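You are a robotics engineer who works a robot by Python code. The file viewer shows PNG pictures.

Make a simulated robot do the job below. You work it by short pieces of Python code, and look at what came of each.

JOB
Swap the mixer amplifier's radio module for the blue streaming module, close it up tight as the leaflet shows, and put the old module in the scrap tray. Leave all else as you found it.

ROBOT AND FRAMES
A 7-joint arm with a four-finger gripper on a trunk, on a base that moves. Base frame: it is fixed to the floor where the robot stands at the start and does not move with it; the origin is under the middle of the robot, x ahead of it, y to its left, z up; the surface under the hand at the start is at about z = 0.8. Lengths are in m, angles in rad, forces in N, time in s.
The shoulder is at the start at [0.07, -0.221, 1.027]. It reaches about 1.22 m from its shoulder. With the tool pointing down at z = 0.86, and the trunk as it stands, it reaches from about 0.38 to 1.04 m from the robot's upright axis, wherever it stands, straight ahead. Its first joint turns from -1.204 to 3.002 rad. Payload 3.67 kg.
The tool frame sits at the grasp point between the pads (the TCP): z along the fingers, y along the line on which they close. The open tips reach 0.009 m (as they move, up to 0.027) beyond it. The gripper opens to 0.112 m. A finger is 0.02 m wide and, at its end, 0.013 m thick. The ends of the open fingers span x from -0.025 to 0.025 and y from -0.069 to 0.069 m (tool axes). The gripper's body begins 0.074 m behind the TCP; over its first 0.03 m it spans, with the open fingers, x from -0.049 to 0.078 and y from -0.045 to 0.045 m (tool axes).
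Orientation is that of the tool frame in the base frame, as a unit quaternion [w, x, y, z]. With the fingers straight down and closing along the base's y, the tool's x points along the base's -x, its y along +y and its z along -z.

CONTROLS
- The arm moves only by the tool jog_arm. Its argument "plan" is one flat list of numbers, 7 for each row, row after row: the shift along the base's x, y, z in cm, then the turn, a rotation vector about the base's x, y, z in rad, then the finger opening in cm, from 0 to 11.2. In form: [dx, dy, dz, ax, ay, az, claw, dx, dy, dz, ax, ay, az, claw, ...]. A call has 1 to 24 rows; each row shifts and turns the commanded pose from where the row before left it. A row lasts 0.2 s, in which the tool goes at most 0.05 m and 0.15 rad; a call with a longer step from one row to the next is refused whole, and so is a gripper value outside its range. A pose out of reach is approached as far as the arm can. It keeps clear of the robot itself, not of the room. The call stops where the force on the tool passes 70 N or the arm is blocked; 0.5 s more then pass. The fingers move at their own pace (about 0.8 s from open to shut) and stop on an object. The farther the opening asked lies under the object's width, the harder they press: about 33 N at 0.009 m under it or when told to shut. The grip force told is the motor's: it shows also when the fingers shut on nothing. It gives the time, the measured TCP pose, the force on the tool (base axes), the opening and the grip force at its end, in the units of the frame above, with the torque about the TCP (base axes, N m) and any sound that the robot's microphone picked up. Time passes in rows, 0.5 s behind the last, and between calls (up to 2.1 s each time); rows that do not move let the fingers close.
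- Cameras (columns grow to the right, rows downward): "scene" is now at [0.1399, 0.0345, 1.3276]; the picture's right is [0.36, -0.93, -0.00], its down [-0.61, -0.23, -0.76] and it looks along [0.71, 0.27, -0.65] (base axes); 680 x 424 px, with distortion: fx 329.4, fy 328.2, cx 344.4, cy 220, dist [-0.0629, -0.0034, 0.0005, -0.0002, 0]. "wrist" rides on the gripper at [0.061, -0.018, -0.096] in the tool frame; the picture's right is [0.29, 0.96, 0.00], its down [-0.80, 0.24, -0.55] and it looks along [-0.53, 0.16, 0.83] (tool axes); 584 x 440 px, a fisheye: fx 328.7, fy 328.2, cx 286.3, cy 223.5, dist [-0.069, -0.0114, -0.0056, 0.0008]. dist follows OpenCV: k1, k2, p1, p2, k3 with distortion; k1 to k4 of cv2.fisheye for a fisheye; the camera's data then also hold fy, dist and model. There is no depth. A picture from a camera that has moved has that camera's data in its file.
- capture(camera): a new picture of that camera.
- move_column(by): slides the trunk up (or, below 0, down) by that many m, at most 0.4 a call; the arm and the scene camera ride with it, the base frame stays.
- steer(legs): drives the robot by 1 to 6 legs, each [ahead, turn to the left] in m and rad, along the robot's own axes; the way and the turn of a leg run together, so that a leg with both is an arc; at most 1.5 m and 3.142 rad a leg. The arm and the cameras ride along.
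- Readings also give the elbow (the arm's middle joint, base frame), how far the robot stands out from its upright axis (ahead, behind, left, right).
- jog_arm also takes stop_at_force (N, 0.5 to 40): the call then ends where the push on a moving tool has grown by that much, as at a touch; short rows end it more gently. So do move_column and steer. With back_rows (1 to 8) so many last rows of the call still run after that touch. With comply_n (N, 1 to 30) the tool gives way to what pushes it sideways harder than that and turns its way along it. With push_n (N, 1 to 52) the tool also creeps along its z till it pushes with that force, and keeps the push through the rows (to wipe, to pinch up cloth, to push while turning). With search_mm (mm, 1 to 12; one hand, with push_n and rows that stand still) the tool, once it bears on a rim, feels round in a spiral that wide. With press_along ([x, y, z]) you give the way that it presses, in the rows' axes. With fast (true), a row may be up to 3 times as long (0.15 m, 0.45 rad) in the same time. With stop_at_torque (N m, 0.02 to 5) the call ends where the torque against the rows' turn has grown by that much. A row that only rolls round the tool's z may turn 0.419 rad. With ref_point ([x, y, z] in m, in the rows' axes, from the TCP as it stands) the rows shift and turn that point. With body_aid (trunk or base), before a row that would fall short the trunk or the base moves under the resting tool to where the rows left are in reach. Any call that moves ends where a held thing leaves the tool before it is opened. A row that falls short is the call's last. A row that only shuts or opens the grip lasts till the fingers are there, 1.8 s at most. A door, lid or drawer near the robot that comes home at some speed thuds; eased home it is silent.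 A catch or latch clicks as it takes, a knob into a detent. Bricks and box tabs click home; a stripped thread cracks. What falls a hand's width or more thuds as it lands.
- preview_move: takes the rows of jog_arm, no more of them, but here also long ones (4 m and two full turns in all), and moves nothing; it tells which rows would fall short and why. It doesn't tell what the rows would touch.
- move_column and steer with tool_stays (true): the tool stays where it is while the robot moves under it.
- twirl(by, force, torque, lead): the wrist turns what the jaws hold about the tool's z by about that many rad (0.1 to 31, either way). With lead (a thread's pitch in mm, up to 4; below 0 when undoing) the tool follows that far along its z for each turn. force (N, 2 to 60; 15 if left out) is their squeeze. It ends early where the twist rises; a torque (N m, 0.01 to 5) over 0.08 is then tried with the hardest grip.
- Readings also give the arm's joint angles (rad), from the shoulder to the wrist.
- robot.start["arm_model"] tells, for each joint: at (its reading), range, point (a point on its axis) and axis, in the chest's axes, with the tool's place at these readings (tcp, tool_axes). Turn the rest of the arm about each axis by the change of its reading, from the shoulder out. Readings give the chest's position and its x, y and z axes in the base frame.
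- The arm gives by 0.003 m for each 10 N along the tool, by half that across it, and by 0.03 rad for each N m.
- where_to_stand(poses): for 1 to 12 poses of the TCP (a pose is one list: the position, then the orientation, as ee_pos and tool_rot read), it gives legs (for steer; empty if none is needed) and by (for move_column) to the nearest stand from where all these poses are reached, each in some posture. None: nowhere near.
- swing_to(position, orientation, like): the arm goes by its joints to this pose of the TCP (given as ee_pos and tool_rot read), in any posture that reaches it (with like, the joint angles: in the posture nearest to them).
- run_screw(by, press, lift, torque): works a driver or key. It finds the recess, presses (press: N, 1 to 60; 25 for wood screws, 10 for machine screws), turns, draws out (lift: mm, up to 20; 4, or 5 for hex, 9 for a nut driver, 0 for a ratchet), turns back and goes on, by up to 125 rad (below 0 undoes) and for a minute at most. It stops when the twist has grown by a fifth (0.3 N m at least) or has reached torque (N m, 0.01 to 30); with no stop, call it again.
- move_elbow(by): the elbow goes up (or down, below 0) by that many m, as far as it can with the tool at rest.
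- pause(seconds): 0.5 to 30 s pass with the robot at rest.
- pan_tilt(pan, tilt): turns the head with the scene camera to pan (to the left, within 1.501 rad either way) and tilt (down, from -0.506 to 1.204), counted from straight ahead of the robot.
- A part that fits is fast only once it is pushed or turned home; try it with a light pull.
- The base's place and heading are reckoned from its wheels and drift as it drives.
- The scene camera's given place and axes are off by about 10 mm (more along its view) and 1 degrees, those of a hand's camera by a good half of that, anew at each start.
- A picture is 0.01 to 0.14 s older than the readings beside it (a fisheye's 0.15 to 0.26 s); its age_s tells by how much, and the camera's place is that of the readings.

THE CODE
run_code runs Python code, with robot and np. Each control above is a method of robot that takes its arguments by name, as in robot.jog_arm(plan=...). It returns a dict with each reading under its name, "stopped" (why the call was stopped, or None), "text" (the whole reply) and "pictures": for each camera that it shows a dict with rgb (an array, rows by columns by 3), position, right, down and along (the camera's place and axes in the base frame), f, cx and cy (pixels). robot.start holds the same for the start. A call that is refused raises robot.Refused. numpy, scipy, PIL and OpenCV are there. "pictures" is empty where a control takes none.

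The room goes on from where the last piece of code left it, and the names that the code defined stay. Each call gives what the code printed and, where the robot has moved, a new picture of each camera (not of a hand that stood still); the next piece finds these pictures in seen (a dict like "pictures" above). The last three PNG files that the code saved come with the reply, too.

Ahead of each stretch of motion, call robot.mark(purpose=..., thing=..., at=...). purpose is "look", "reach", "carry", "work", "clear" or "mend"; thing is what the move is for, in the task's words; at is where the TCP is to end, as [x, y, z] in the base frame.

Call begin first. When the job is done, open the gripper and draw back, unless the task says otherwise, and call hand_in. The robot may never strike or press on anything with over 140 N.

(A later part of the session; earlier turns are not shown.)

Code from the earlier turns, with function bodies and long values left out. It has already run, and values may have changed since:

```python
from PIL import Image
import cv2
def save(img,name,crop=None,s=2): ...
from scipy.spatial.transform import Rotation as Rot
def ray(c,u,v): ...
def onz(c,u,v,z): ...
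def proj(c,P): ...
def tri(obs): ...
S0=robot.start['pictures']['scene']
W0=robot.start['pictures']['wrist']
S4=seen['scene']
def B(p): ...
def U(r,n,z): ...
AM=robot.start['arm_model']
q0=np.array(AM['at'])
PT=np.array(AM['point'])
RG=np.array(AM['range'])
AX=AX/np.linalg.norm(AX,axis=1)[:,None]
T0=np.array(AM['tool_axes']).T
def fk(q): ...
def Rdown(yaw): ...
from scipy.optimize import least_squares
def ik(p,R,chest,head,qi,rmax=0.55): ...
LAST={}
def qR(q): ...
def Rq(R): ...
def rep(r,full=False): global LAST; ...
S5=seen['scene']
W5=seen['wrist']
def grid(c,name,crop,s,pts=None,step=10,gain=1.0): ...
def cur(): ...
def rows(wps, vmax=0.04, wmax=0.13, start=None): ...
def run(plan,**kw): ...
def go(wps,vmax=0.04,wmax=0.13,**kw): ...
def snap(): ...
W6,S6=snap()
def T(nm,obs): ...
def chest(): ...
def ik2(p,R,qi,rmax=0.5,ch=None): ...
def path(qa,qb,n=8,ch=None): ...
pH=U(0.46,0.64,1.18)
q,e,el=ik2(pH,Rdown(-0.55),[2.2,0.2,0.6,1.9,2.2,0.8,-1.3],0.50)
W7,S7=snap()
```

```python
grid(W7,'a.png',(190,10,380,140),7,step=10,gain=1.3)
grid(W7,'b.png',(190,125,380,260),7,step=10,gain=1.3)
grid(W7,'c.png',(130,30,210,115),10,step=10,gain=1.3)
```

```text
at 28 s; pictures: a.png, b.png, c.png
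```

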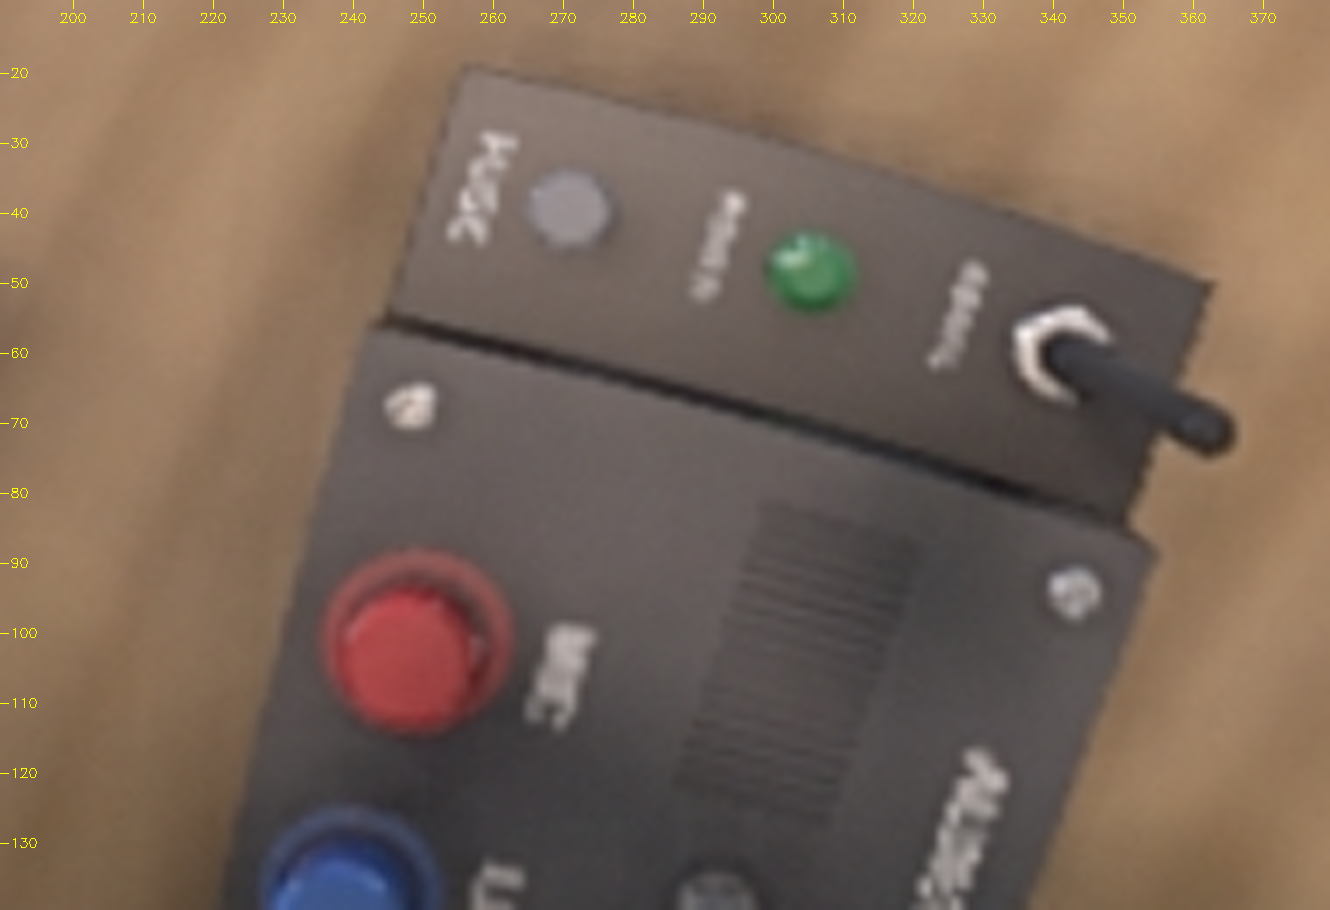

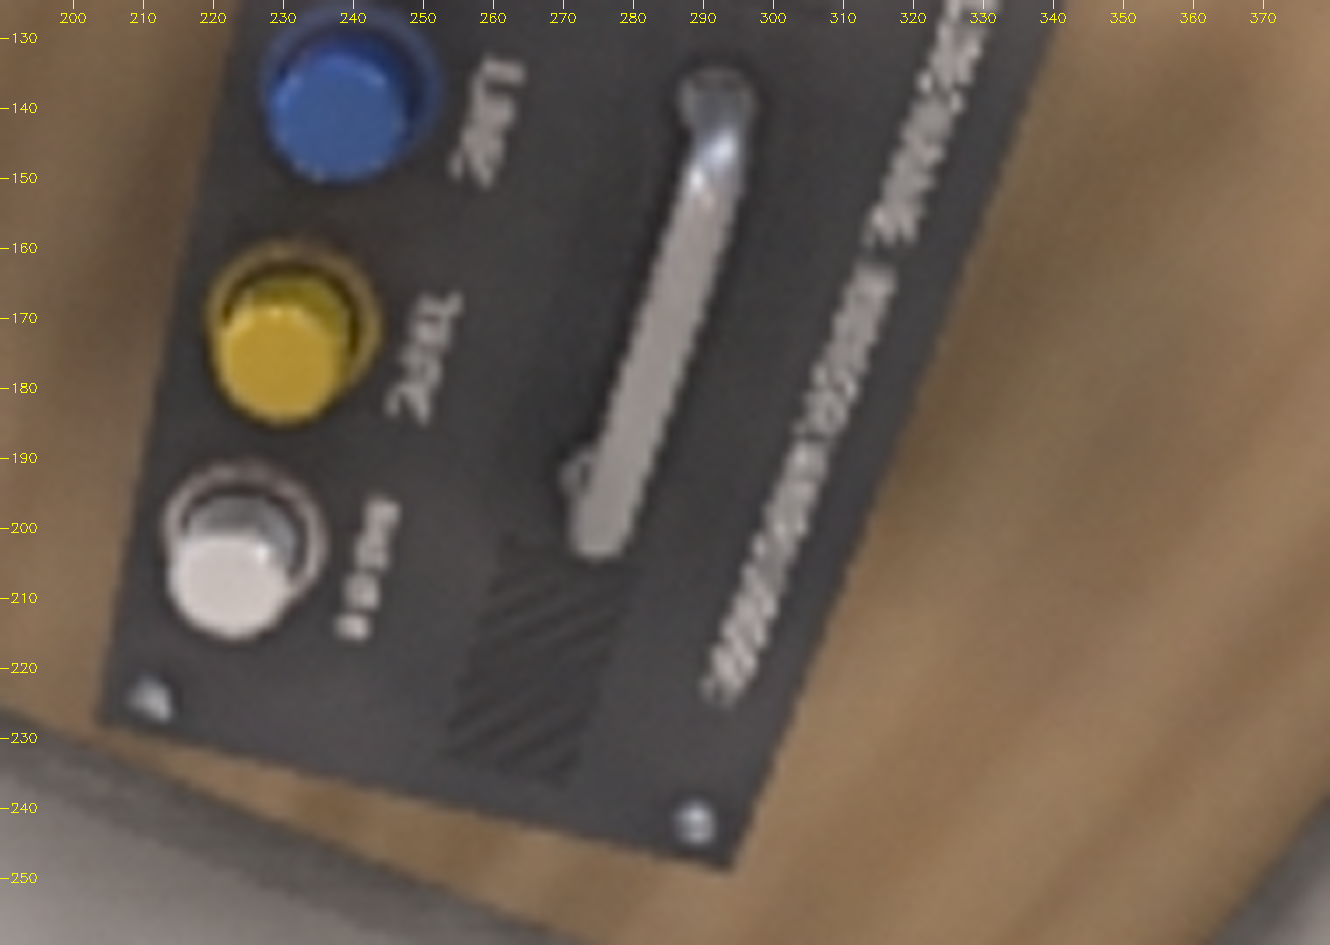

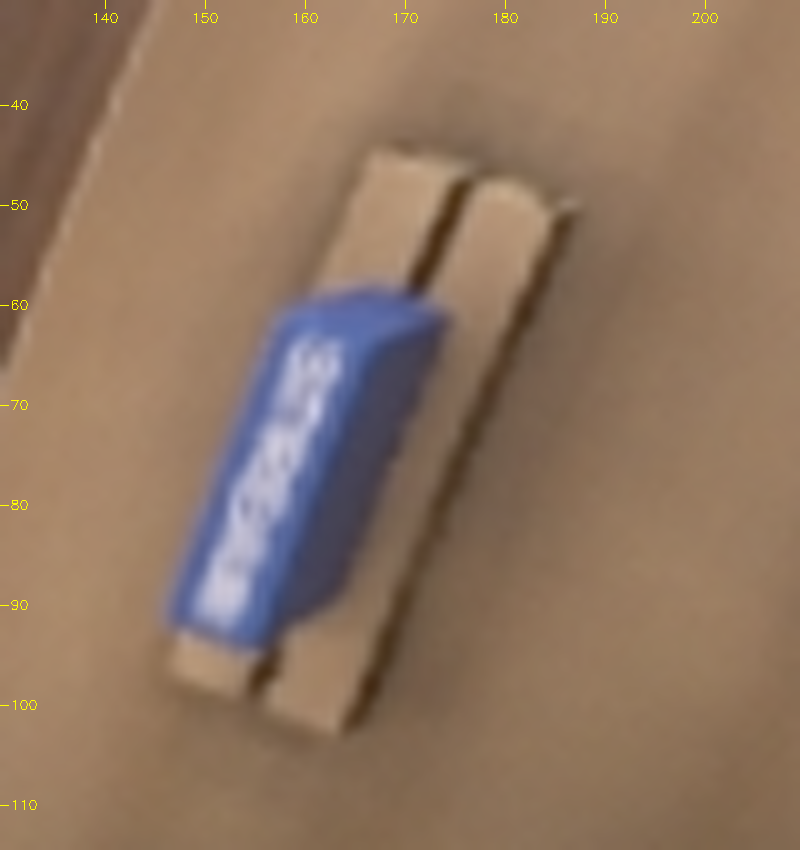

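```python
X={}
X['FL']=T('scrFL',[(S5,365.7,263.8),(W7,248.2,67.4)])
X['BL']=T('scrBL',[(S5,329,237.8),(W7,343,94.2)])
X['BR']=T('scrBR',[(S5,388,196.8),(W7,288.8,242)])
X['FR']=T('scrFR',[(S5,423.4,216.3),(W7,211,224.3)])
X['red']=T('red',[(S5,374.5,246.8),(W7,247.7,104.7)])
X['blue']=T('blue',[(S5,387.7,236.2),(W7,237.5,141.4)])
X['yel']=T('yel',[(S5,400.2,226.5),(W7,229.4,176.3)])
X['white']=T('white',[(S5,411.7,217.6),(W7,222.2,208)])
X['ant']=T('ant',[(S5,319.3,216),(W7,362.5,71)])
X['stream']=T('stream',[(S5,418.3,289),(W7,156.3,77.5)])
d=X['FR']-X['FL']; print(np.arctan2(d[1],d[0]),np.linalg.norm(d)); d=X['BL']-X['FL']; print(np.arctan2(d[1],d[0]),np.linalg.norm(d))
```

```text
scrFL [0.7339 0.1367 0.8551] B [0.4529 0.5934 0.8551] [array([ 4.6, -0.7]), array([ 7.4, -4.7])]
scrBL [0.8016 0.2466 0.85  ] B [0.4295 0.7204 0.85  ] [array([4.3, 0.2]), array([ 7.7, -3.2])]
scrBR [0.9956 0.1203 0.8708] B [0.6581 0.7567 0.8708] [array([ 3.5, -1.7]), array([ 5.3, -5.3])]
scrFR [0.9349 0.0141 0.8685] B [0.6842 0.6373 0.8685] [array([ 3.5, -2.3]), array([ 4.6, -5.9])]
red [0.7796 0.1243 0.8718] B [0.4951 0.6149 0.8718] [array([ 4.4, -1. ]), array([ 7.2, -5.1])]
blue [0.8218 0.0978 0.8759] B [0.5442 0.6235 0.8759] [array([ 4.2, -1.4]), array([ 6.7, -5.5])]
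yel [0.8653 0.0714 0.8775] B [0.5941 0.6331 0.8775] [array([ 3.9, -1.7]), array([ 5.9, -5.7])]
white [0.9076 0.0454 0.8795] B [0.643  0.6421 0.8795] [array([ 3.7, -2.1]), array([ 5.3, -5.9])]
ant [0.7582 0.2562 0.9587] B [0.3907 0.6984 0.9587] [array([4.1, 0.6]), array([ 8.9, -2.9])]
stream [0.7023 0.0072 0.8392] B [0.5163 0.4762 0.8392] [array([ 4.5, -1.7]), array([ 5.9, -5.3])]
-0.5473321774618349 0.23587668097866954
1.0182978962432574 0.12920391433875836
at 28 s; pictures: none, as the robot has not moved
```

```python
YA=-0.55
go([(U(0.485,0.605,1.00),Rdown(YA),4.4)])
W8,S8=snap()
grid(W8,'a.png',(160,0,460,330),4,step=20,gain=1.2)
```

```text
stop None | p [0.7655 0.1273 0.9974] B [0.4826 0.6077 0.9974] yaw -0.551 z-axis [-0.0058  0.0016 -1.    ] F [0.7, 0.9, 0.7] T [0.02, -0.02, -0.01] open 0.0438 grip 0.1 elbowB [0.5736 0.2292 1.5016] q [2.4, 0.344, 0.588, 1.897, 2.307, 0.899, -1.457] chest [0.0683, 0.0408, 1.154]
    ["joints allow a turn about the tool's z of: [4.887, -1.745]"]
snap 2
at 29 s; pictures: scene, wrist, a.png
```

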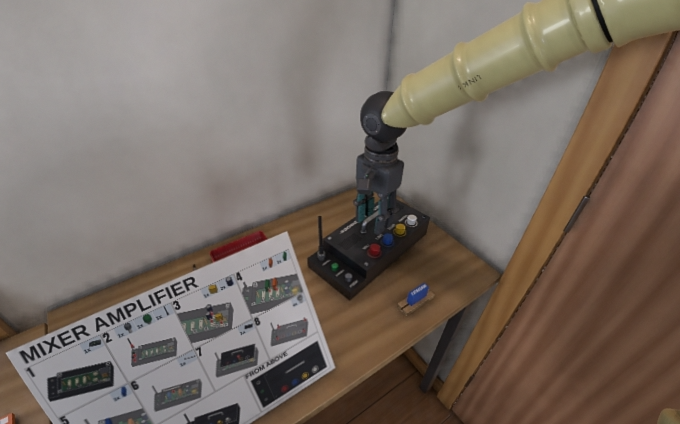

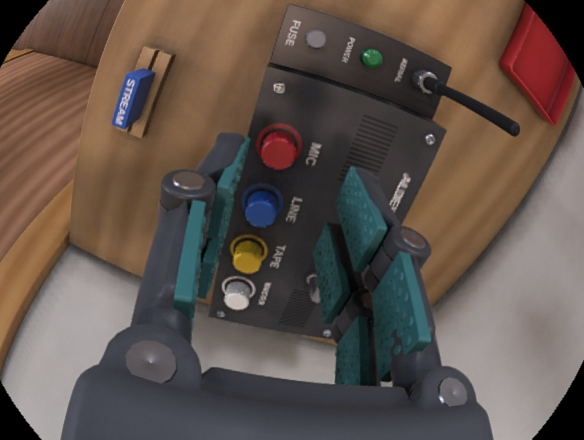

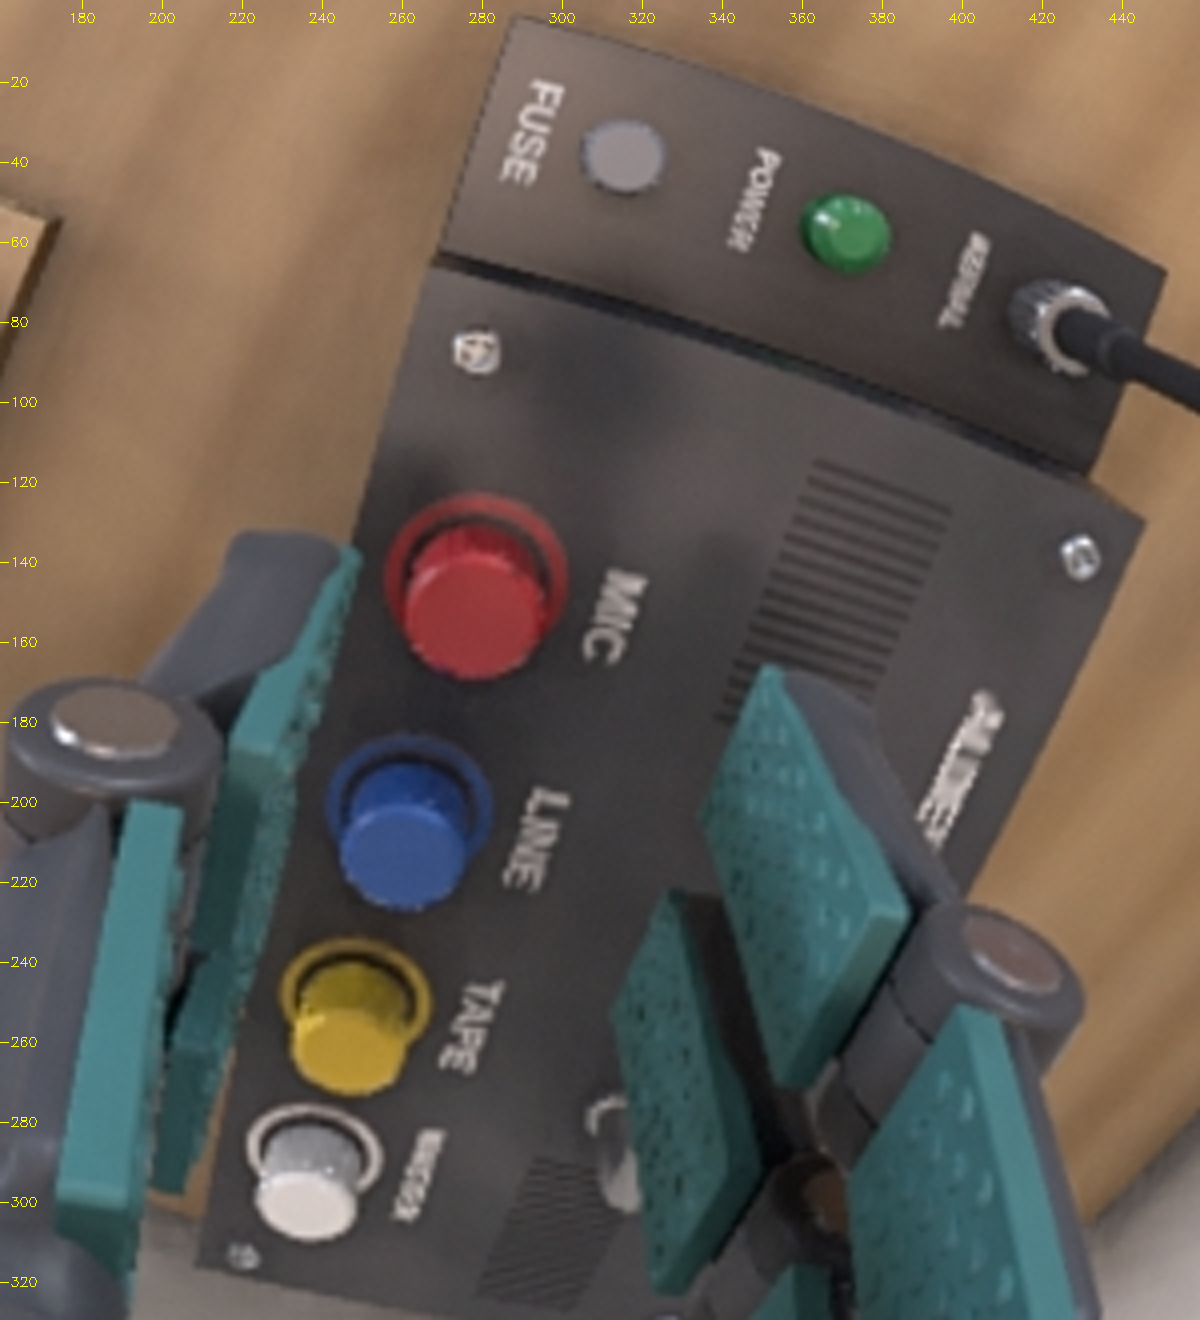

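```python
def multi(name,items,s=10,h=24,gain=1.0,ncol=4):
    tiles=[]
    for c,u,v in items:
        x0=int(round(u))-h//2; y0=int(round(v))-h//2
        im=cv2.copyMakeBorder(c['rgb'],60,60,60,60,cv2.BORDER_CONSTANT)[y0+60:y0+60+h,x0+60:x0+60+h].astype(np.float32)
        im=255*(im/255)**(1/gain)
        im=cv2.resize(im,None,fx=s,fy=s,interpolation=cv2.INTER_CUBIC).clip(0,255).astype(np.uint8).copy()
        X_=int(round((u-x0+.5)*s)); Y_=int(round((v-y0+.5)*s))
        for a,b in ((4,12),(-12,-4)):
            cv2.line(im,(X_+a,Y_),(X_+b,Y_),(255,0,255),1); cv2.line(im,(X_,Y_+a),(X_,Y_+b),(255,0,255),1)
        cv2.putText(im,'%.1f,%.1f'%(u,v),(2,14),0,0.5,(255,255,0),1)
        tiles.append(cv2.copyMakeBorder(im,1,1,1,1,cv2.BORDER_CONSTANT))
    while len(tiles)%ncol: tiles.append(np.zeros_like(tiles[0]))
    Image.fromarray(np.vstack([np.hstack(tiles[i:i+ncol]) for i in range(0,len(tiles),ncol)])).save(name)
multi('a.png',[(W7,156.5,132.5),(W7,151.5,179),(W7,149.5,199),(W7,148,235),(W7,430.5,208.5),(W7,409,241),(W7,397.5,261),(W7,379.5,287),
 (W8,249.5,137),(W8,351,166),(W8,334.5,205),(W8,326,222),(W8,312,254)],s=12,h=26)
multi('b.png',[(W8,278.6,87.2),(W8,429.5,138.7),(W8,220.3,313.7),(W8,326.5,333),(W8,278.2,154),(W8,260.2,214),(W8,246.7,262.7),(W8,235.8,301),(W8,315.3,38.3),(W8,451,67),(W8,445.5,129.5),(W8,208.3,316)],s=8,h=42)
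```

```text
at 29 s; pictures: a.png, b.png
```

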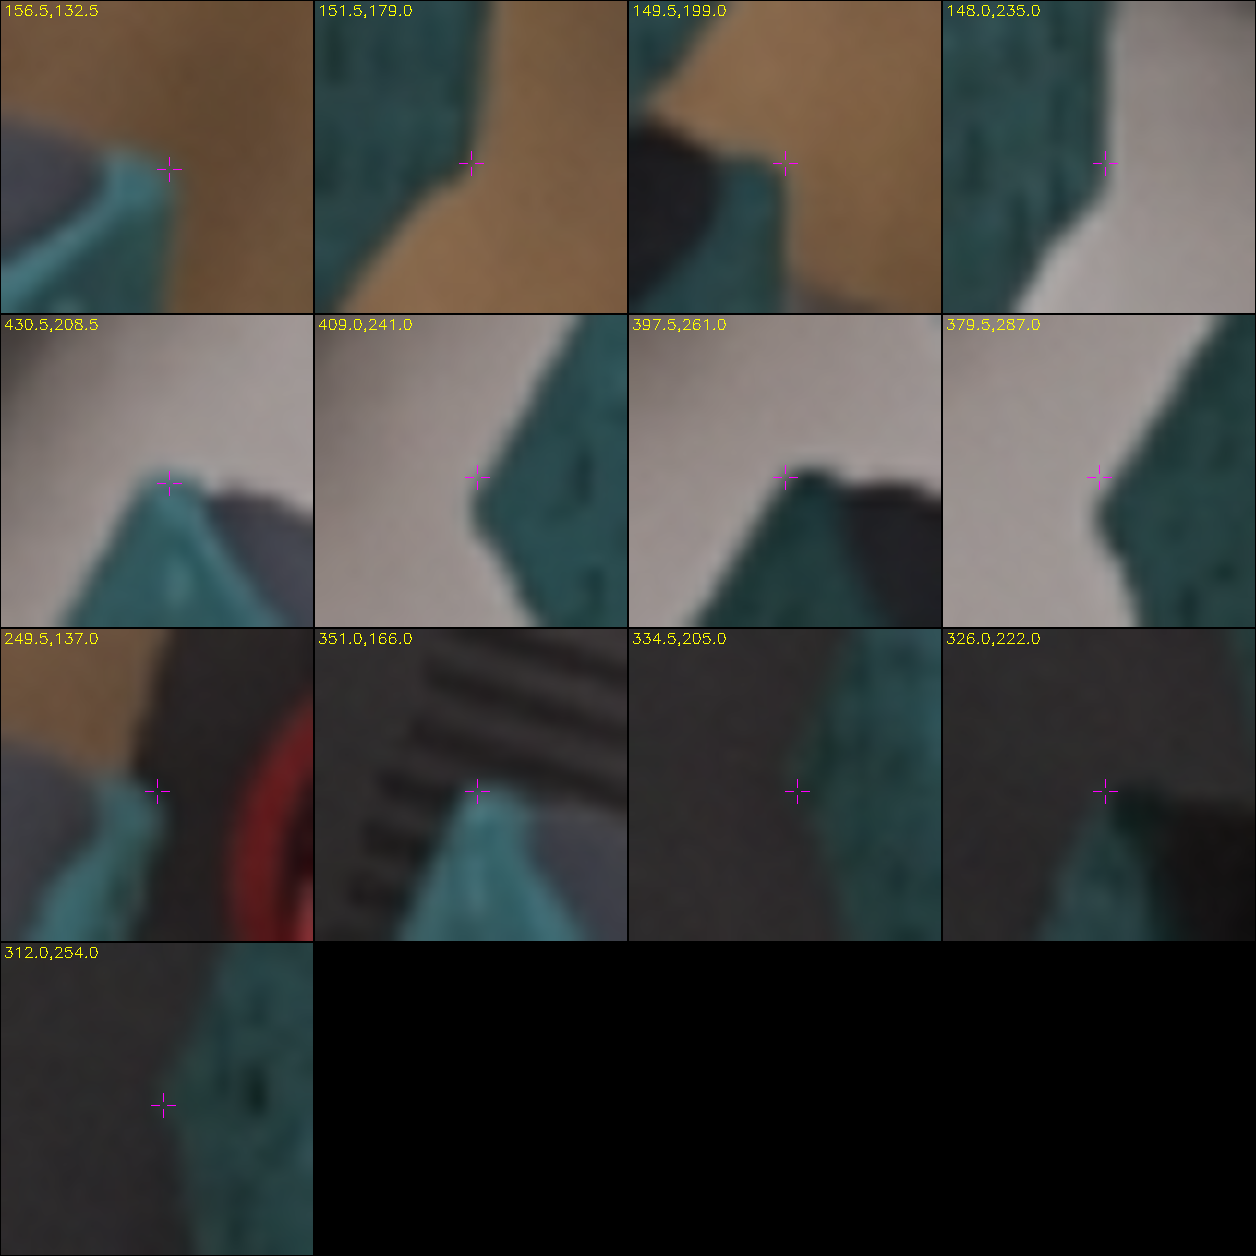

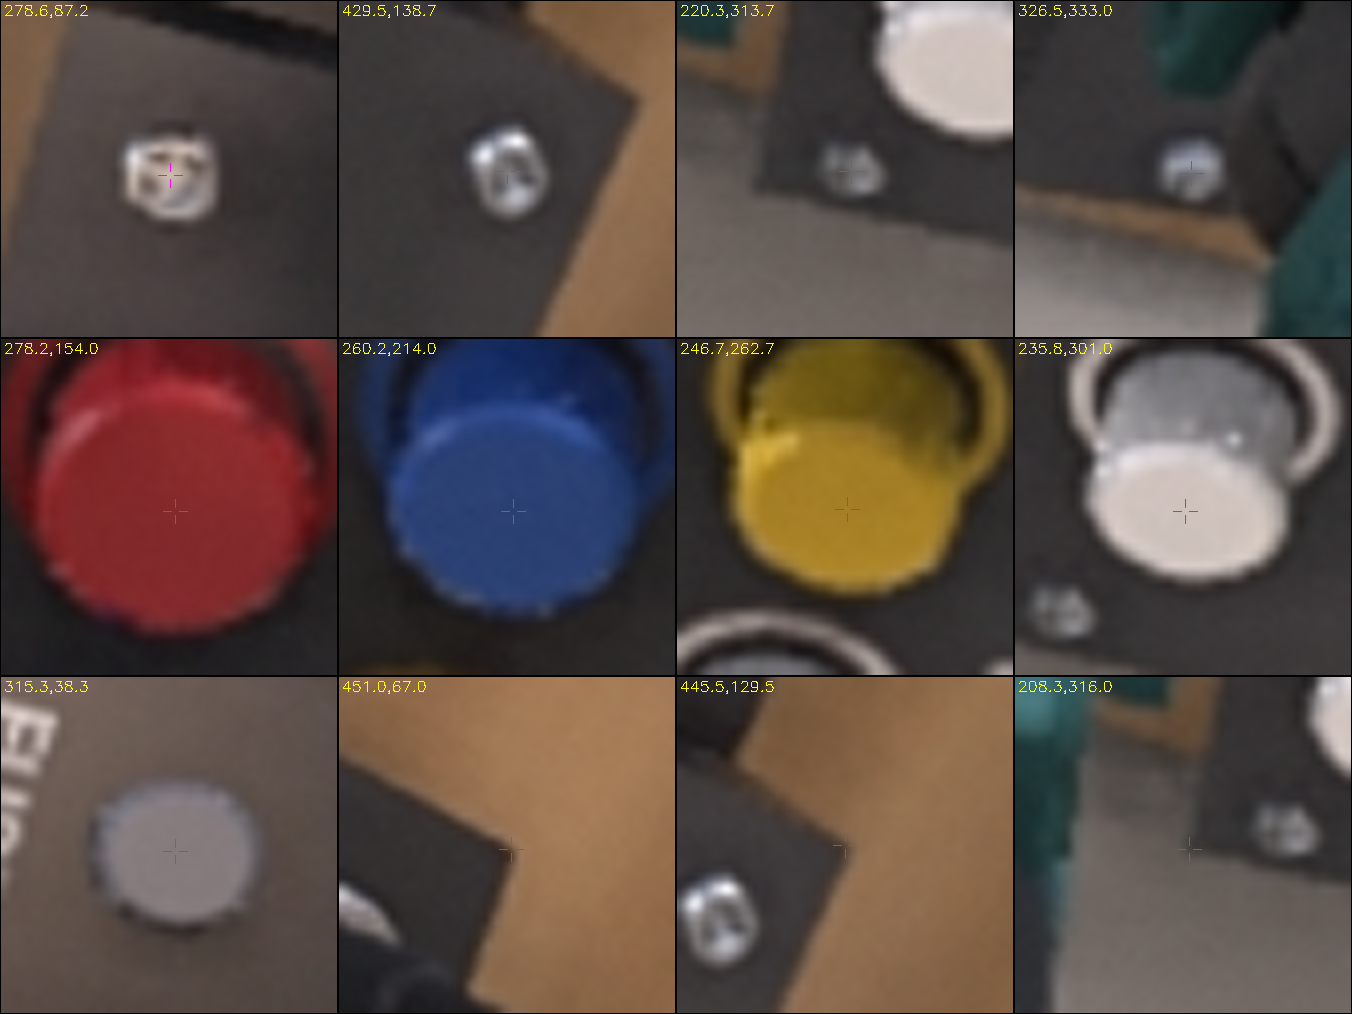

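```python
def camR(c):
    M=np.stack([c['right'],c['down'],c['along']],1); u,_,vt=np.linalg.svd(M); return u@vt
Rn=Rdown(-0.002).T@camR(W0)
Rn=Rot.from_matrix([c['R'].T@camR(c) for c in (W6,W7,W8)]+[qR(robot.start['tool_rot']).T@camR(W0)]).mean().as_matrix()
pn=np.mean([c['R'].T@(c['position']-c['p']) for c in (W6,W7,W8)],0)
print(Rn,pn,[c['R'].T@(c['position']-c['p']) for c in (W6,W7,W8)])
def toolpose(c):
    R=camR(c)@Rn.T; return c['position']-R@pn,R
CAL=np.zeros(6)
def mk(c,R,p):
    d=dict(c); d['position']=p; d['right'],d['down'],d['along']=R[:,0],R[:,1],R[:,2]; return d
def toolcam(cal=None):
    cal=CAL if cal is None else cal
    return mk(W0,Rot.from_rotvec(cal[:3]).as_matrix()@Rn,pn+cal[3:])
def fix(c,cal=None,dp=None):
    t=toolcam(cal); p,R=toolpose(c)
    if dp is not None: R=Rot.from_rotvec(dp[:3]).as_matrix()@R; p=p+dp[3:]
    return mk(c,R@camR(t),p+R@t['position'])
FR={'W5':W5,'W6':W6,'W7':W7,'W8':W8}
OBS=[]
def add(fr,**k):
    for n,(u,v) in k.items(): OBS.append((fr,n,u,v))
add('W7',FL=(248.2,67.4),BL=(343,94.2),BR=(288.8,242),FR=(211,224.3),red=(247.7,104.7),blue=(237.5,141.4),yel=(229.4,176.3),white=(222.2,208),fuse=(270.8,39.2),cBL0=(363,50),cBL=(355,88.5),cFR=(203.3,227.7),ant=(362.3,71),mTL=(157,61),hold1=(187.3,49.6),hold2=(164,103))
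add('W8',FL=(278.6,87.2),BL=(429.8,138.5),FR=(220.9,313.4),BR=(326.5,333),red=(278,154),blue=(260,213.8),yel=(246.5,262.3),white=(236.1,301),fuse=(315.6,38.4),cBL0=(451.5,67),cBL=(446.3,129.3),cFR=(208.8,316.2),ant=(515,129.5))
FING=[(0.1118,-1,'o+',156.9,132.3),(0.1118,-1,'i+',151.7,180.2),(0.1118,-1,'i-',149.5,198.8),(0.1118,-1,'o-',148.1,237.5),
(0.1118,1,'o+',429.7,207.5),(0.1118,1,'i+',408.3,243),(0.1118,1,'i-',397.7,260.5),(0.1118,1,'o-',379,289.8),
(0.0438,-1,'o+',250.3,137),(0.0438,1,'o+',350.3,165.5),(0.0438,1,'i+',334,204),(0.0438,1,'i-',326,222),(0.0438,1,'o-',312,253.5)]
def BA(verbose=True,sp=0.0006,sr=0.0015):
    global CAL,PTS,DP
    names=sorted({n for f,n,u,v in OBS if sum(o[1]==n for o in OBS)>1})
    frs=sorted({f for f,n,u,v in OBS})
    ops=sorted({f[0] for f in FING})
    P0=np.array([tri([(fix(FR[f]),u,v) for f,m,u,v in OBS if m==n])[0] for n in names])
    def unpack(x):
        cal=x[:6]; g=x[6:9]; zs=x[9:9+len(ops)]; k=9+len(ops)
        dp=x[k:k+6*len(frs)].reshape(-1,6); P=x[k+6*len(frs):].reshape(-1,3); return cal,g,zs,dp,P
    idx={f:[(names.index(n),u,v) for ff,n,u,v in OBS if ff==f and n in names] for f in frs}
    def res(x,split=False):
        cal,g,zs,dp,P=unpack(x); o=[]
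        for i,f in enumerate(frs):
            a=np.array(idx[f])
            if len(a)==0: o.append(np.zeros(0)); continue
            o.append(((proj(fix(FR[f],cal,dp[i]),P[a[:,0].astype(int)])-a[:,1:])/0.5).ravel())
        t=toolcam(cal)
        Q=[[(g[0] if k[0]=='o' else g[1])*(1 if k[1]=='+' else -1),s*(op/2+g[2]),zs[ops.index(op)]] for op,s,k,u,v in FING]
        fr=((proj(t,Q)-np.array([f[3:] for f in FING]))/0.8).ravel()
        pri=np.r_[cal[:3]/0.008,cal[3:]/0.004,(g-[0.025,0.005,0])/0.0007,(zs[-1]-0.009)/0.0015,(dp[:,:3]/sr).ravel(),(dp[:,3:]/sp).ravel()]
        if split: return o,fr
        return np.r_[np.concatenate(o),fr,pri]
    x0=np.r_[CAL,0.025,0.005,0,[0.02]*len(ops),np.zeros(6*len(frs)),P0.ravel()]
    s=least_squares(res,x0,loss='soft_l1',f_scale=2,x_scale=0.001)
    cal,g,zs,dp,P=unpack(s.x); CAL=cal; PTS=dict(zip(names,P)); DP=dict(zip(frs,dp))
    sd=np.sqrt(np.diag(np.linalg.pinv(s.jac.T@s.jac)))
    o,fr=res(s.x,True)
    print('cal',cal,'sd',sd[:6],'g',g,'z',dict(zip(ops,np.round(zs,4))))
    print('rms',{f:round(float(np.sqrt(np.mean(a**2))*.5),2) for f,a in zip(frs,o) if len(a)},'fing',np.round(fr*.8,1))
    if verbose:
        sdp=sd[-3*len(names):].reshape(-1,3)
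        for n,q in zip(names,sdp): print(n,PTS[n],'B',B(PTS[n]),'sd',np.round(q*1000,1))
BA()
```

```text
[[ 0.2894 -0.7965 -0.5309]
 [ 0.9572  0.241   0.1603]
 [ 0.0002 -0.5545  0.8322]] [ 0.0607 -0.0177 -0.0964] [array([ 0.0609, -0.017 , -0.0966]), array([ 0.0611, -0.0169, -0.0961]), array([ 0.0601, -0.0192, -0.0965])]
cal [-0.0078 -0.0078  0.0002  0.0092 -0.0032 -0.0021] sd [0.0041 0.0046 0.0029 0.0007 0.0007 0.0016] g [ 0.0248  0.0049 -0.0003] z {0.0438: np.float64(0.0263), 0.1118: np.float64(0.0093)}
rms {'W7': 0.2, 'W8': 0.12} fing [ 0.2 -0.  -0.2 -1.1  0.2  1.1 -0.5 -0.  -0.4 -0.3 -0.1  0.7  0.5 -0.4 -0.1  0.   0.1  0.1  0.1  0.1 -0.1  0.1  0.3 -0.4 -0.1  0.1]
BL [0.797  0.2377 0.8634] B [0.432  0.7107 0.8634] sd [1.6 1.4 3.5]
BR [1.0053 0.1118 0.8671] B [0.671  0.757  0.8671] sd [3.2 1.6 3.5]
FL [0.7326 0.1299 0.8646] B [0.4565 0.5876 0.8646] sd [1.7 1.1 8.3]
FR [0.9437 0.0042 0.8643] B [0.6974 0.6358 0.8643] sd [3.  2.2 3.7]
ant [0.7526 0.248  0.9693] B [0.3922 0.6886 0.9693] sd [1.  1.  2.2]
blue [0.8215 0.0908 0.8808] B [0.5487 0.6181 0.8808] sd [2.1 1.3 3.9]
cBL [0.7929 0.2556 0.86  ] B [0.4169 0.7212 0.86  ] sd [1.6 1.5 3.5]
cBL0 [0.7455 0.2844 0.8279] B [0.3625 0.7108 0.8279] sd [1.5 1.9 4. ]
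cFR [ 0.947  -0.0121  0.8631] B [0.7108 0.6259 0.8631] sd [3.  2.3 3.8]
fuse [0.7039 0.1661 0.8399] B [0.4109 0.5952 0.8399] sd [1.3 1.1 7.1]
red [0.7786 0.1171 0.8765] B [0.4992 0.6089 0.8765] sd [2.  1.1 5. ]
white [0.9119 0.037  0.8802] B [0.6518 0.6388 0.8802] sd [2.6 1.8 3.4]
yel [0.8672 0.0638 0.8794] B [0.6006 0.6287 0.8794] sd [2.3 1.5 3.5]
at 29 s; pictures: none, as the robot has not moved
```

```python
YA=-0.54
robot.mark(purpose="reach", thing="red knob", at=[0.779,0.117,0.892])
go([([0.7786,0.1171,0.925],Rdown(YA),4.0)],vmax=0.03)
W9,S9=snap(); FR['W9']=W9
c=fix(W9)
nm=['FL','BL','red','blue','yel','white','fuse','cBL','ant']
pp=proj(c,[PTS[n] for n in nm]); print(dict(zip(nm,np.round(pp,1).tolist())))
multi('a.png',[(W9,*p) for p in pp],s=5,h=70)
```

```text
stop None | p [0.7767 0.1139 0.9256] B [0.4999 0.6052 0.9256] yaw -0.540 z-axis [ 0.0033 -0.003  -1.    ] F [-1.4, -0.1, -0.3] T [0.0, 0.03, 0.02] open 0.0396 grip 0.0 elbowB [0.585  0.2558 1.4636] q [2.313, 0.326, 0.536, 1.892, 2.231, 0.799, -1.442] chest [0.0672, 0.0414, 1.1538]
    ["joints allow a turn about the tool's z of: [4.887, -1.745]"]
snap 3
{'FL': [292.2, 81.8], 'BL': [484.9, 159.3], 'red': [290.0, 178.6], 'blue': [263.4, 257.5], 'yel': [245.4, 312.0], 'white': [232.8, 350.9], 'fuse': [342.7, 17.2], 'cBL': [502.7, 147.9], 'ant': [615.3, 175.8]}
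Traceback (most recent call last):
  File "code23", line 9, in <module>
    multi('a.png',[(W9,*p) for p in pp],s=5,h=70)
    ~~~~~^^^^^^^^^^^^^^^^^^^^^^^^^^^^^^^^^^^^^^^^
  File "code21", line 15, in multi
    Image.fromarray(np.vstack([np.hstack(tiles[i:i+ncol]) for i in range(0,len(tiles),ncol)])).save(name)
                    ~~~~~~~~~^^^^^^^^^^^^^^^^^^^^^^^^^^^^^^^^^^^^^^^^^^^^^^^^^^^^^^^^^^^^^^^^
ValueError: all the input array dimensions except for the concatenation axis must match exactly, but along dimension 1, the array at index 0 has size 1408 and the array at index 2 has size 1378
at 30 s; pictures: scene, wrist
```

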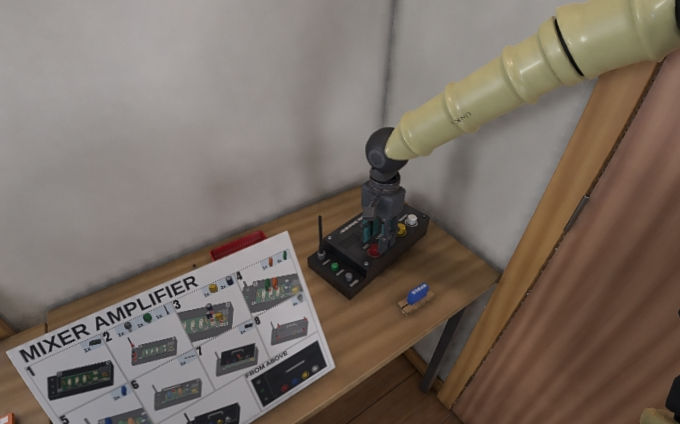

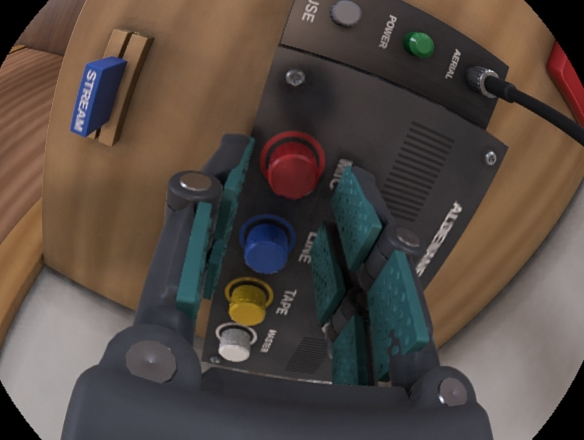

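```python
for c in (W7,W8,W9):
    p,R=toolpose(c); print(p,c['p'],R[:,2],c['R'][:,2])
for i in range(2):
    c=robot.capture(camera='wrist')['pictures']['wrist']; p,R=toolpose(c); print(p,R[:,2],c['age_s'])
p,R=toolpose(seen['wrist']); print(p,R[:,2])
multi('a.png',[(W9,295,77),(W9,491,157.5),(W9,293,176),(W9,265.5,255.5),(W9,247,310.5),(W9,234.5,349),(W9,346,12.5),(W9,508,147),(W9,508,66.5),(W9,214,360),(W9,202,362)],s=5,h=66)
```

```text
[0.7703 0.1666 1.1804] [0.7705 0.1658 1.1808] [-0.0037  0.0009 -1.    ] [-0.0014  0.0025 -1.    ]
[0.7653 0.1256 0.9976] [0.7655 0.1273 0.9974] [-0.0049  0.0011 -1.    ] [-0.0058  0.0016 -1.    ]
[0.7773 0.1147 0.9261] [0.7767 0.1139 0.9256] [ 0.0013 -0.0034 -1.    ] [ 0.0033 -0.003  -1.    ]
[0.7773 0.1147 0.9261] [ 0.0013 -0.0034 -1.    ] 0.22
[0.7773 0.1147 0.9261] [ 0.0013 -0.0034 -1.    ] 0.22
[0.7773 0.1147 0.9261] [ 0.0013 -0.0034 -1.    ]
at 30 s; pictures: a.png
```

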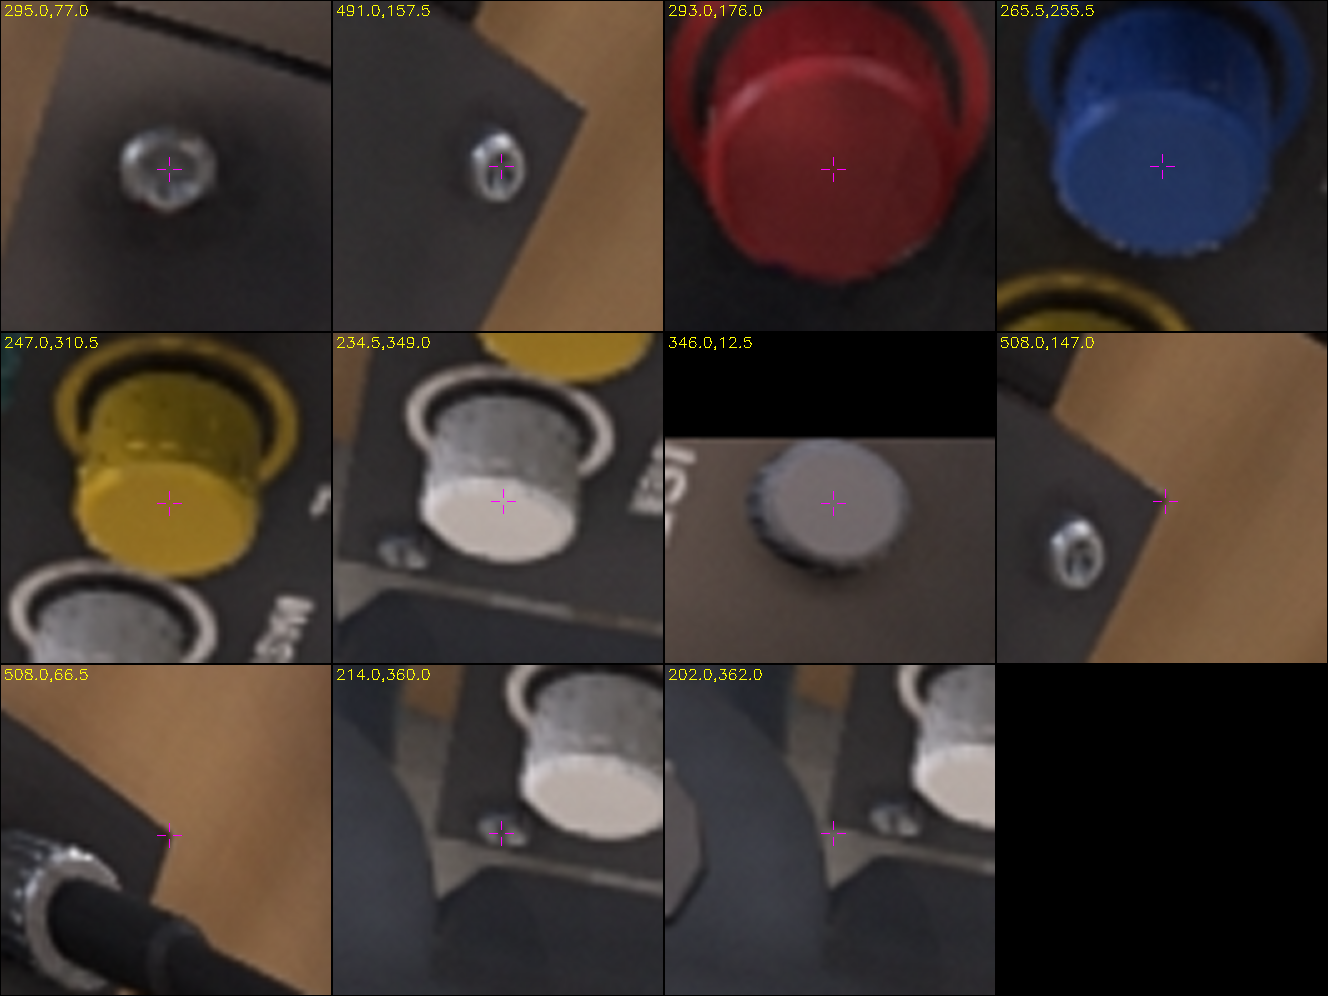

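```python
def cur():
    c=robot.capture(camera='wrist')['pictures']['wrist']; return toolpose(c)
add('W9',FL=(294.8,76.8),BL=(490.4,157.4),red=(293,176.3),blue=(265.3,257.3),yel=(246.3,314),white=(234,352.8),fuse=(346.8,12),cBL=(508.4,147.2),cBL0=(508.5,66.4),FR=(214.2,359.5),cFR=(201.3,360.8))
BA()
def circ(P,r,n=40): 
    t=np.linspace(0,2*np.pi,n,endpoint=False); return np.array(P)+r*np.stack([np.cos(t),np.sin(t),0*t],1)
def fx(f): return fix(FR[f],dp=DP.get(f))
c=fx('W9')
pts=np.vstack([proj(c,circ(PTS[k],0.011)) for k in ('red','blue','yel','white')]+[proj(c,circ([*PTS[k][:2],0.8605],0.016)) for k in ('red','blue','yel','white')])
grid(W9,'a.png',(190,110,350,375),5,pts,gain=1.3)
```

```text
cal [-0.0071 -0.0009  0.0003  0.0085 -0.0031 -0.0026] sd [0.0034 0.0036 0.0027 0.0006 0.0006 0.0016] g [ 0.0248  0.0049 -0.0002] z {0.0438: np.float64(0.0266), 0.1118: np.float64(0.0094)}
rms {'W7': 0.18, 'W8': 0.27, 'W9': 0.14} fing [ 0.3 -0.1 -0.2 -1.2  0.2  1.  -0.6  0.  -0.5 -0.4 -0.1  0.7  0.6 -0.4  0.1  0.2  0.   0.2 -0.1  0.1 -0.2  0.1  0.3 -0.5  0.   0.2]
BL [0.7935 0.2376 0.869 ] B [0.4294 0.7083 0.869 ] sd [1.2 1.1 2.4]
BR [0.9992 0.1135 0.8704] B [0.6653 0.7541 0.8704] sd [3.  1.2 3.2]
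FL [0.7301 0.1313 0.8696] B [0.4537 0.5869 0.8696] sd [1.2 0.7 5.5]
FR [0.9377 0.0073 0.8685] B [0.6909 0.6341 0.8685] sd [2.1 1.5 2.6]
ant [0.7507 0.2475 0.9731] B [0.391  0.6869 0.9731] sd [0.9 0.9 2.1]
blue [0.8181 0.0927 0.8849] B [0.5448 0.6173 0.8849] sd [1.5 0.9 2.6]
cBL [0.7893 0.2547 0.867 ] B [0.4148 0.7182 0.867 ] sd [1.2 1.1 2.4]
cBL0 [0.7424 0.2836 0.8349] B [0.3607 0.7081 0.8349] sd [1.1 1.4 2.7]
cFR [ 0.9416 -0.0087  0.8666] B [0.7045 0.6248 0.8666] sd [2.2 1.6 2.6]
fuse [0.7016 0.167  0.8485] B [0.4086 0.5943 0.8485] sd [1.  0.8 3.7]
red [0.7755 0.1189 0.8815] B [0.4957 0.6081 0.8815] sd [1.4 0.7 3.2]
white [0.9067 0.0401 0.8844] B [0.6459 0.6377 0.8844] sd [1.9 1.2 2.4]
yel [0.8621 0.0665 0.8848] B [0.5951 0.6273 0.8848] sd [1.7 1.  2.4]
at 30 s; pictures: a.png
```

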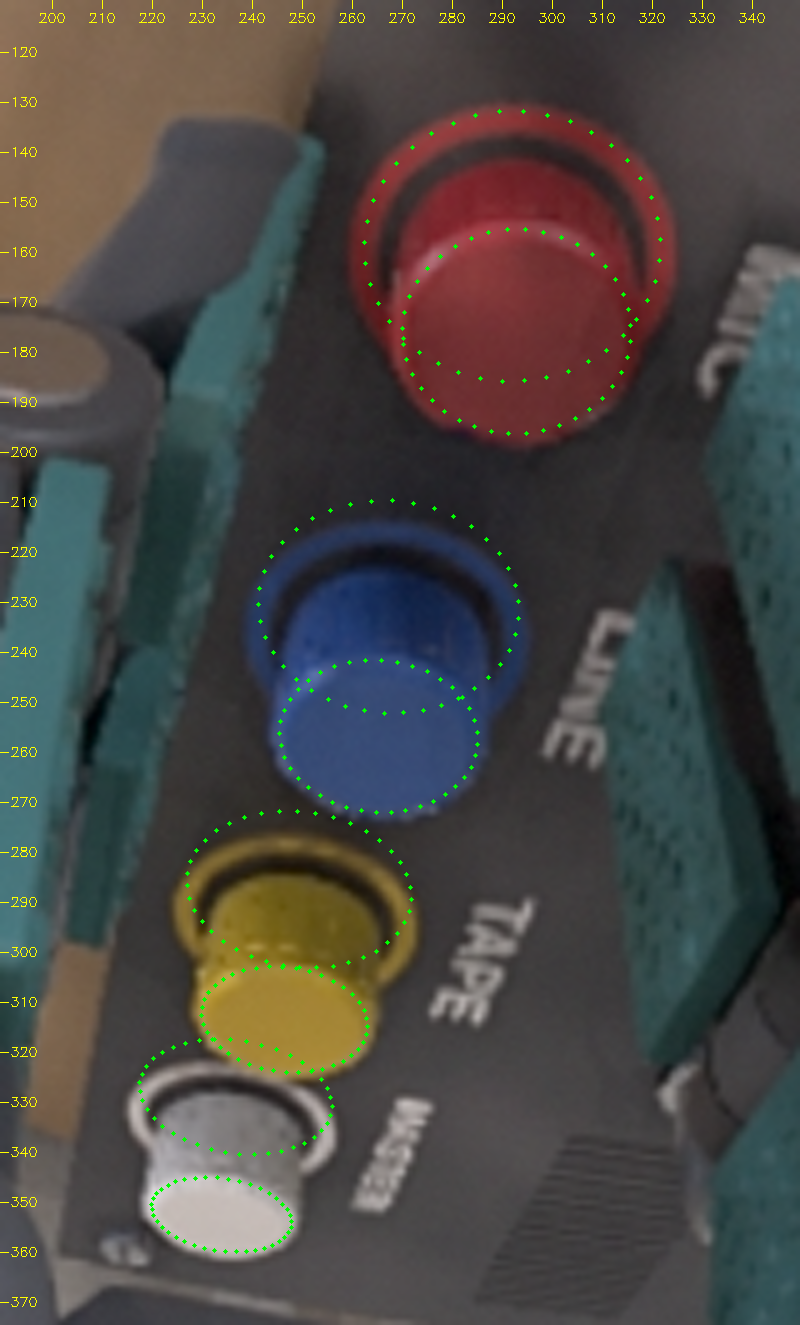

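```python
def jac(q):
    R=np.eye(3); t=np.zeros(3); ax=[];pt=[]
    for i in range(7):
        pt.append(R@PT[i]+t); ax.append(R@AX[i])
        Ri=Rot.from_rotvec(AX[i]*(q[i]-q0[i])).as_matrix(); t=t+R@(PT[i]-Ri@PT[i]); R=R@Ri
    p=R@np.array(AM['tcp'])+t
    return np.array([np.r_[np.cross(a,p-c),a] for a,c in zip(ax,pt)]).T,p,R@T0,pt
def simik(q,targets,ch=None,show=True,n=20):
    c,h=chest() if ch is None else ch
    C=Rot.from_rotvec([0,0,h]).as_matrix(); q=np.array(q,float); mx=-9
    for p1,R1 in targets:
        p1=C.T@(np.array(p1)-c); R1=C.T@R1
        for k in range(n+3):
            J,p,R,pt=jac(q); m=max(1,n-k)
            e=np.r_[p1-p,Rot.from_matrix(R1@R.T).as_rotvec()]/m
            q=q+J.T@np.linalg.solve(J@J.T+1e-6*np.eye(6),e)
            mx=max(mx,B(C@pt[3]+c)[0])
        if show: print(np.round(q,3),'elb',B(C@pt[3]+c),'max r %.3f'%mx,'LIMIT' if np.any(q<RG[:,0]) or np.any(q>RG[:,1]) else '')
    return q
q=simik([2.562, 0.304, 0.681, 1.723, 2.52, 1.175, -1.573],[(W8['p'],W8['R']),(W9['p'],W9['R'])])
print(LAST['joint angles'])
q=simik(LAST['joint angles'],[(U(.496,.608,.897),Rdown(YA)),(U(.42,.84,.83),Rdown(YA)),(U(.646,.638,.897),Rdown(YA)),(U(.58,.84,.83),Rdown(YA)),(U(.65,.45,.83),Rdown(YA))])
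for u,v in ((499,278),(381,181)): print(B(onz(S9,u,v,0.8)))
c=fx('W9')
for n,(u,v) in dict(FRcorner=(46,264),front=(84,18),front2=(48,140),right=(140,330),back=(584,190),back2=(440,340)).items(): print(n,B(onz(c,u,v,0.803)))
c=fx('W7')
for n,(u,v) in dict(BRcorner=(338,284),right=(160,214),back=(526,10),front=(158,0),front2=(118,130)).items(): print(n,B(onz(c,u,v,0.803)))
```

```text
[ 2.421  0.306  0.548  1.892  2.366  0.867 -1.502] elb [0.5561 0.2321 1.5104] max r 0.556 
[ 2.335  0.285  0.49   1.893  2.295  0.758 -1.489] elb [0.566  0.2636 1.4795] max r 0.566 
[2.313, 0.326, 0.536, 1.892, 2.231, 0.799, -1.442]
[ 2.271  0.306  0.523  1.887  2.21   0.755 -1.425] elb [0.5836 0.2731 1.453 ] max r 0.584 
[ 1.932 -0.007  0.683  1.258  2.332  0.948 -1.512] elb [0.4959 0.4418 1.311 ] max r 0.584 
[ 2.168  0.439  0.529  1.618  2.227  0.906 -1.698] elb [0.6435 0.2454 1.397 ] max r 0.644 
[ 1.856  0.122  0.67   1.067  2.336  1.041 -1.756] elb [0.5576 0.4128 1.2723] max r 0.644 
[ 2.314  0.594  0.254  1.995  2.007  0.654 -1.585] elb [0.6719 0.1448 1.4231] max r 0.672 
[0.7214 0.4021 0.8   ]
[0.7466 0.9063 0.8   ]
FRcorner [0.7552 0.4137 0.803 ]
front [0.4714 0.4157 0.803 ]
front2 [0.5875 0.4117 0.803 ]
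right [0.7936 0.5568 0.803 ]
back [0.3528 0.9453 0.803 ]
back2 [0.6383 0.9109 0.803 ]
BRcorner [0.7596 0.9182 0.803 ]
right [0.7621 0.5429 0.803 ]
back [0.0455 0.9331 0.803 ]
front [0.4091 0.4029 0.803 ]
front2 [0.6378 0.4206 0.803 ]
at 30 s; pictures: none, as the robot has not moved
```

```python
robot.mark(purpose="reach", thing="red knob", at=[0.7773,0.1147,0.926])
r=rep(robot.steer(legs=[[0,-0.47],[-0.21,0],[0.045,0.82]],tool_stays=True))
print(r['text'])
c,h=chest(); C=Rot.from_rotvec([0,0,h]).as_matrix(); print('base',B(c),'shoulder',B(c+C@PT[1]))
```

```text
stop None | p [0.7774 0.1087 0.9268] B [0.5039 0.6018 0.9268] yaw -0.540 z-axis [ 0.0082 -0.0002 -1.    ] F [-1.3, -0.6, -0.2] T [0.03, 0.03, 0.0] open 0.0396 grip 0.1 elbowB [0.526  0.1933 1.4006] q [2.421, 0.827, 0.274, 1.73, 2.103, 0.97, -1.627] chest [-0.0943, 0.0905, 1.1557]
clock: 46.3
ee_pos: [0.7774, 0.1087, 0.9268]
tool_rot: [0.004, 0.267, 0.964, 0.001]
wrist_force: [-1.3, -0.6, -0.2]
torque: [0.03, 0.03, 0.0]
opening: 0.0396
grasp_force: 0.1
joint angles: [2.421, 0.827, 0.274, 1.73, 2.103, 0.97, -1.627]
elbow: [0.5199, -0.2092, 1.4006]
trunk travel left (down, up): [-0.603, 0.237]
robot x, y, heading: [-0.0951, 0.0894, 0.606]
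stands out: [0.791, 0.28, 0.3, 0.693]
chest position: [-0.0943, 0.0905, 1.1557]
chest axes: [[0.8233, 0.5676, 0.0], [-0.5676, 0.8233, 0.0008], [0.0005, -0.0006, 1.0]]
head pan, tilt: [-0.021, 0.721]
base [-0.1306  0.0039  1.1557] shoulder [0.1009 0.0214 1.1558]
at 46 s; pictures: scene, wrist
```

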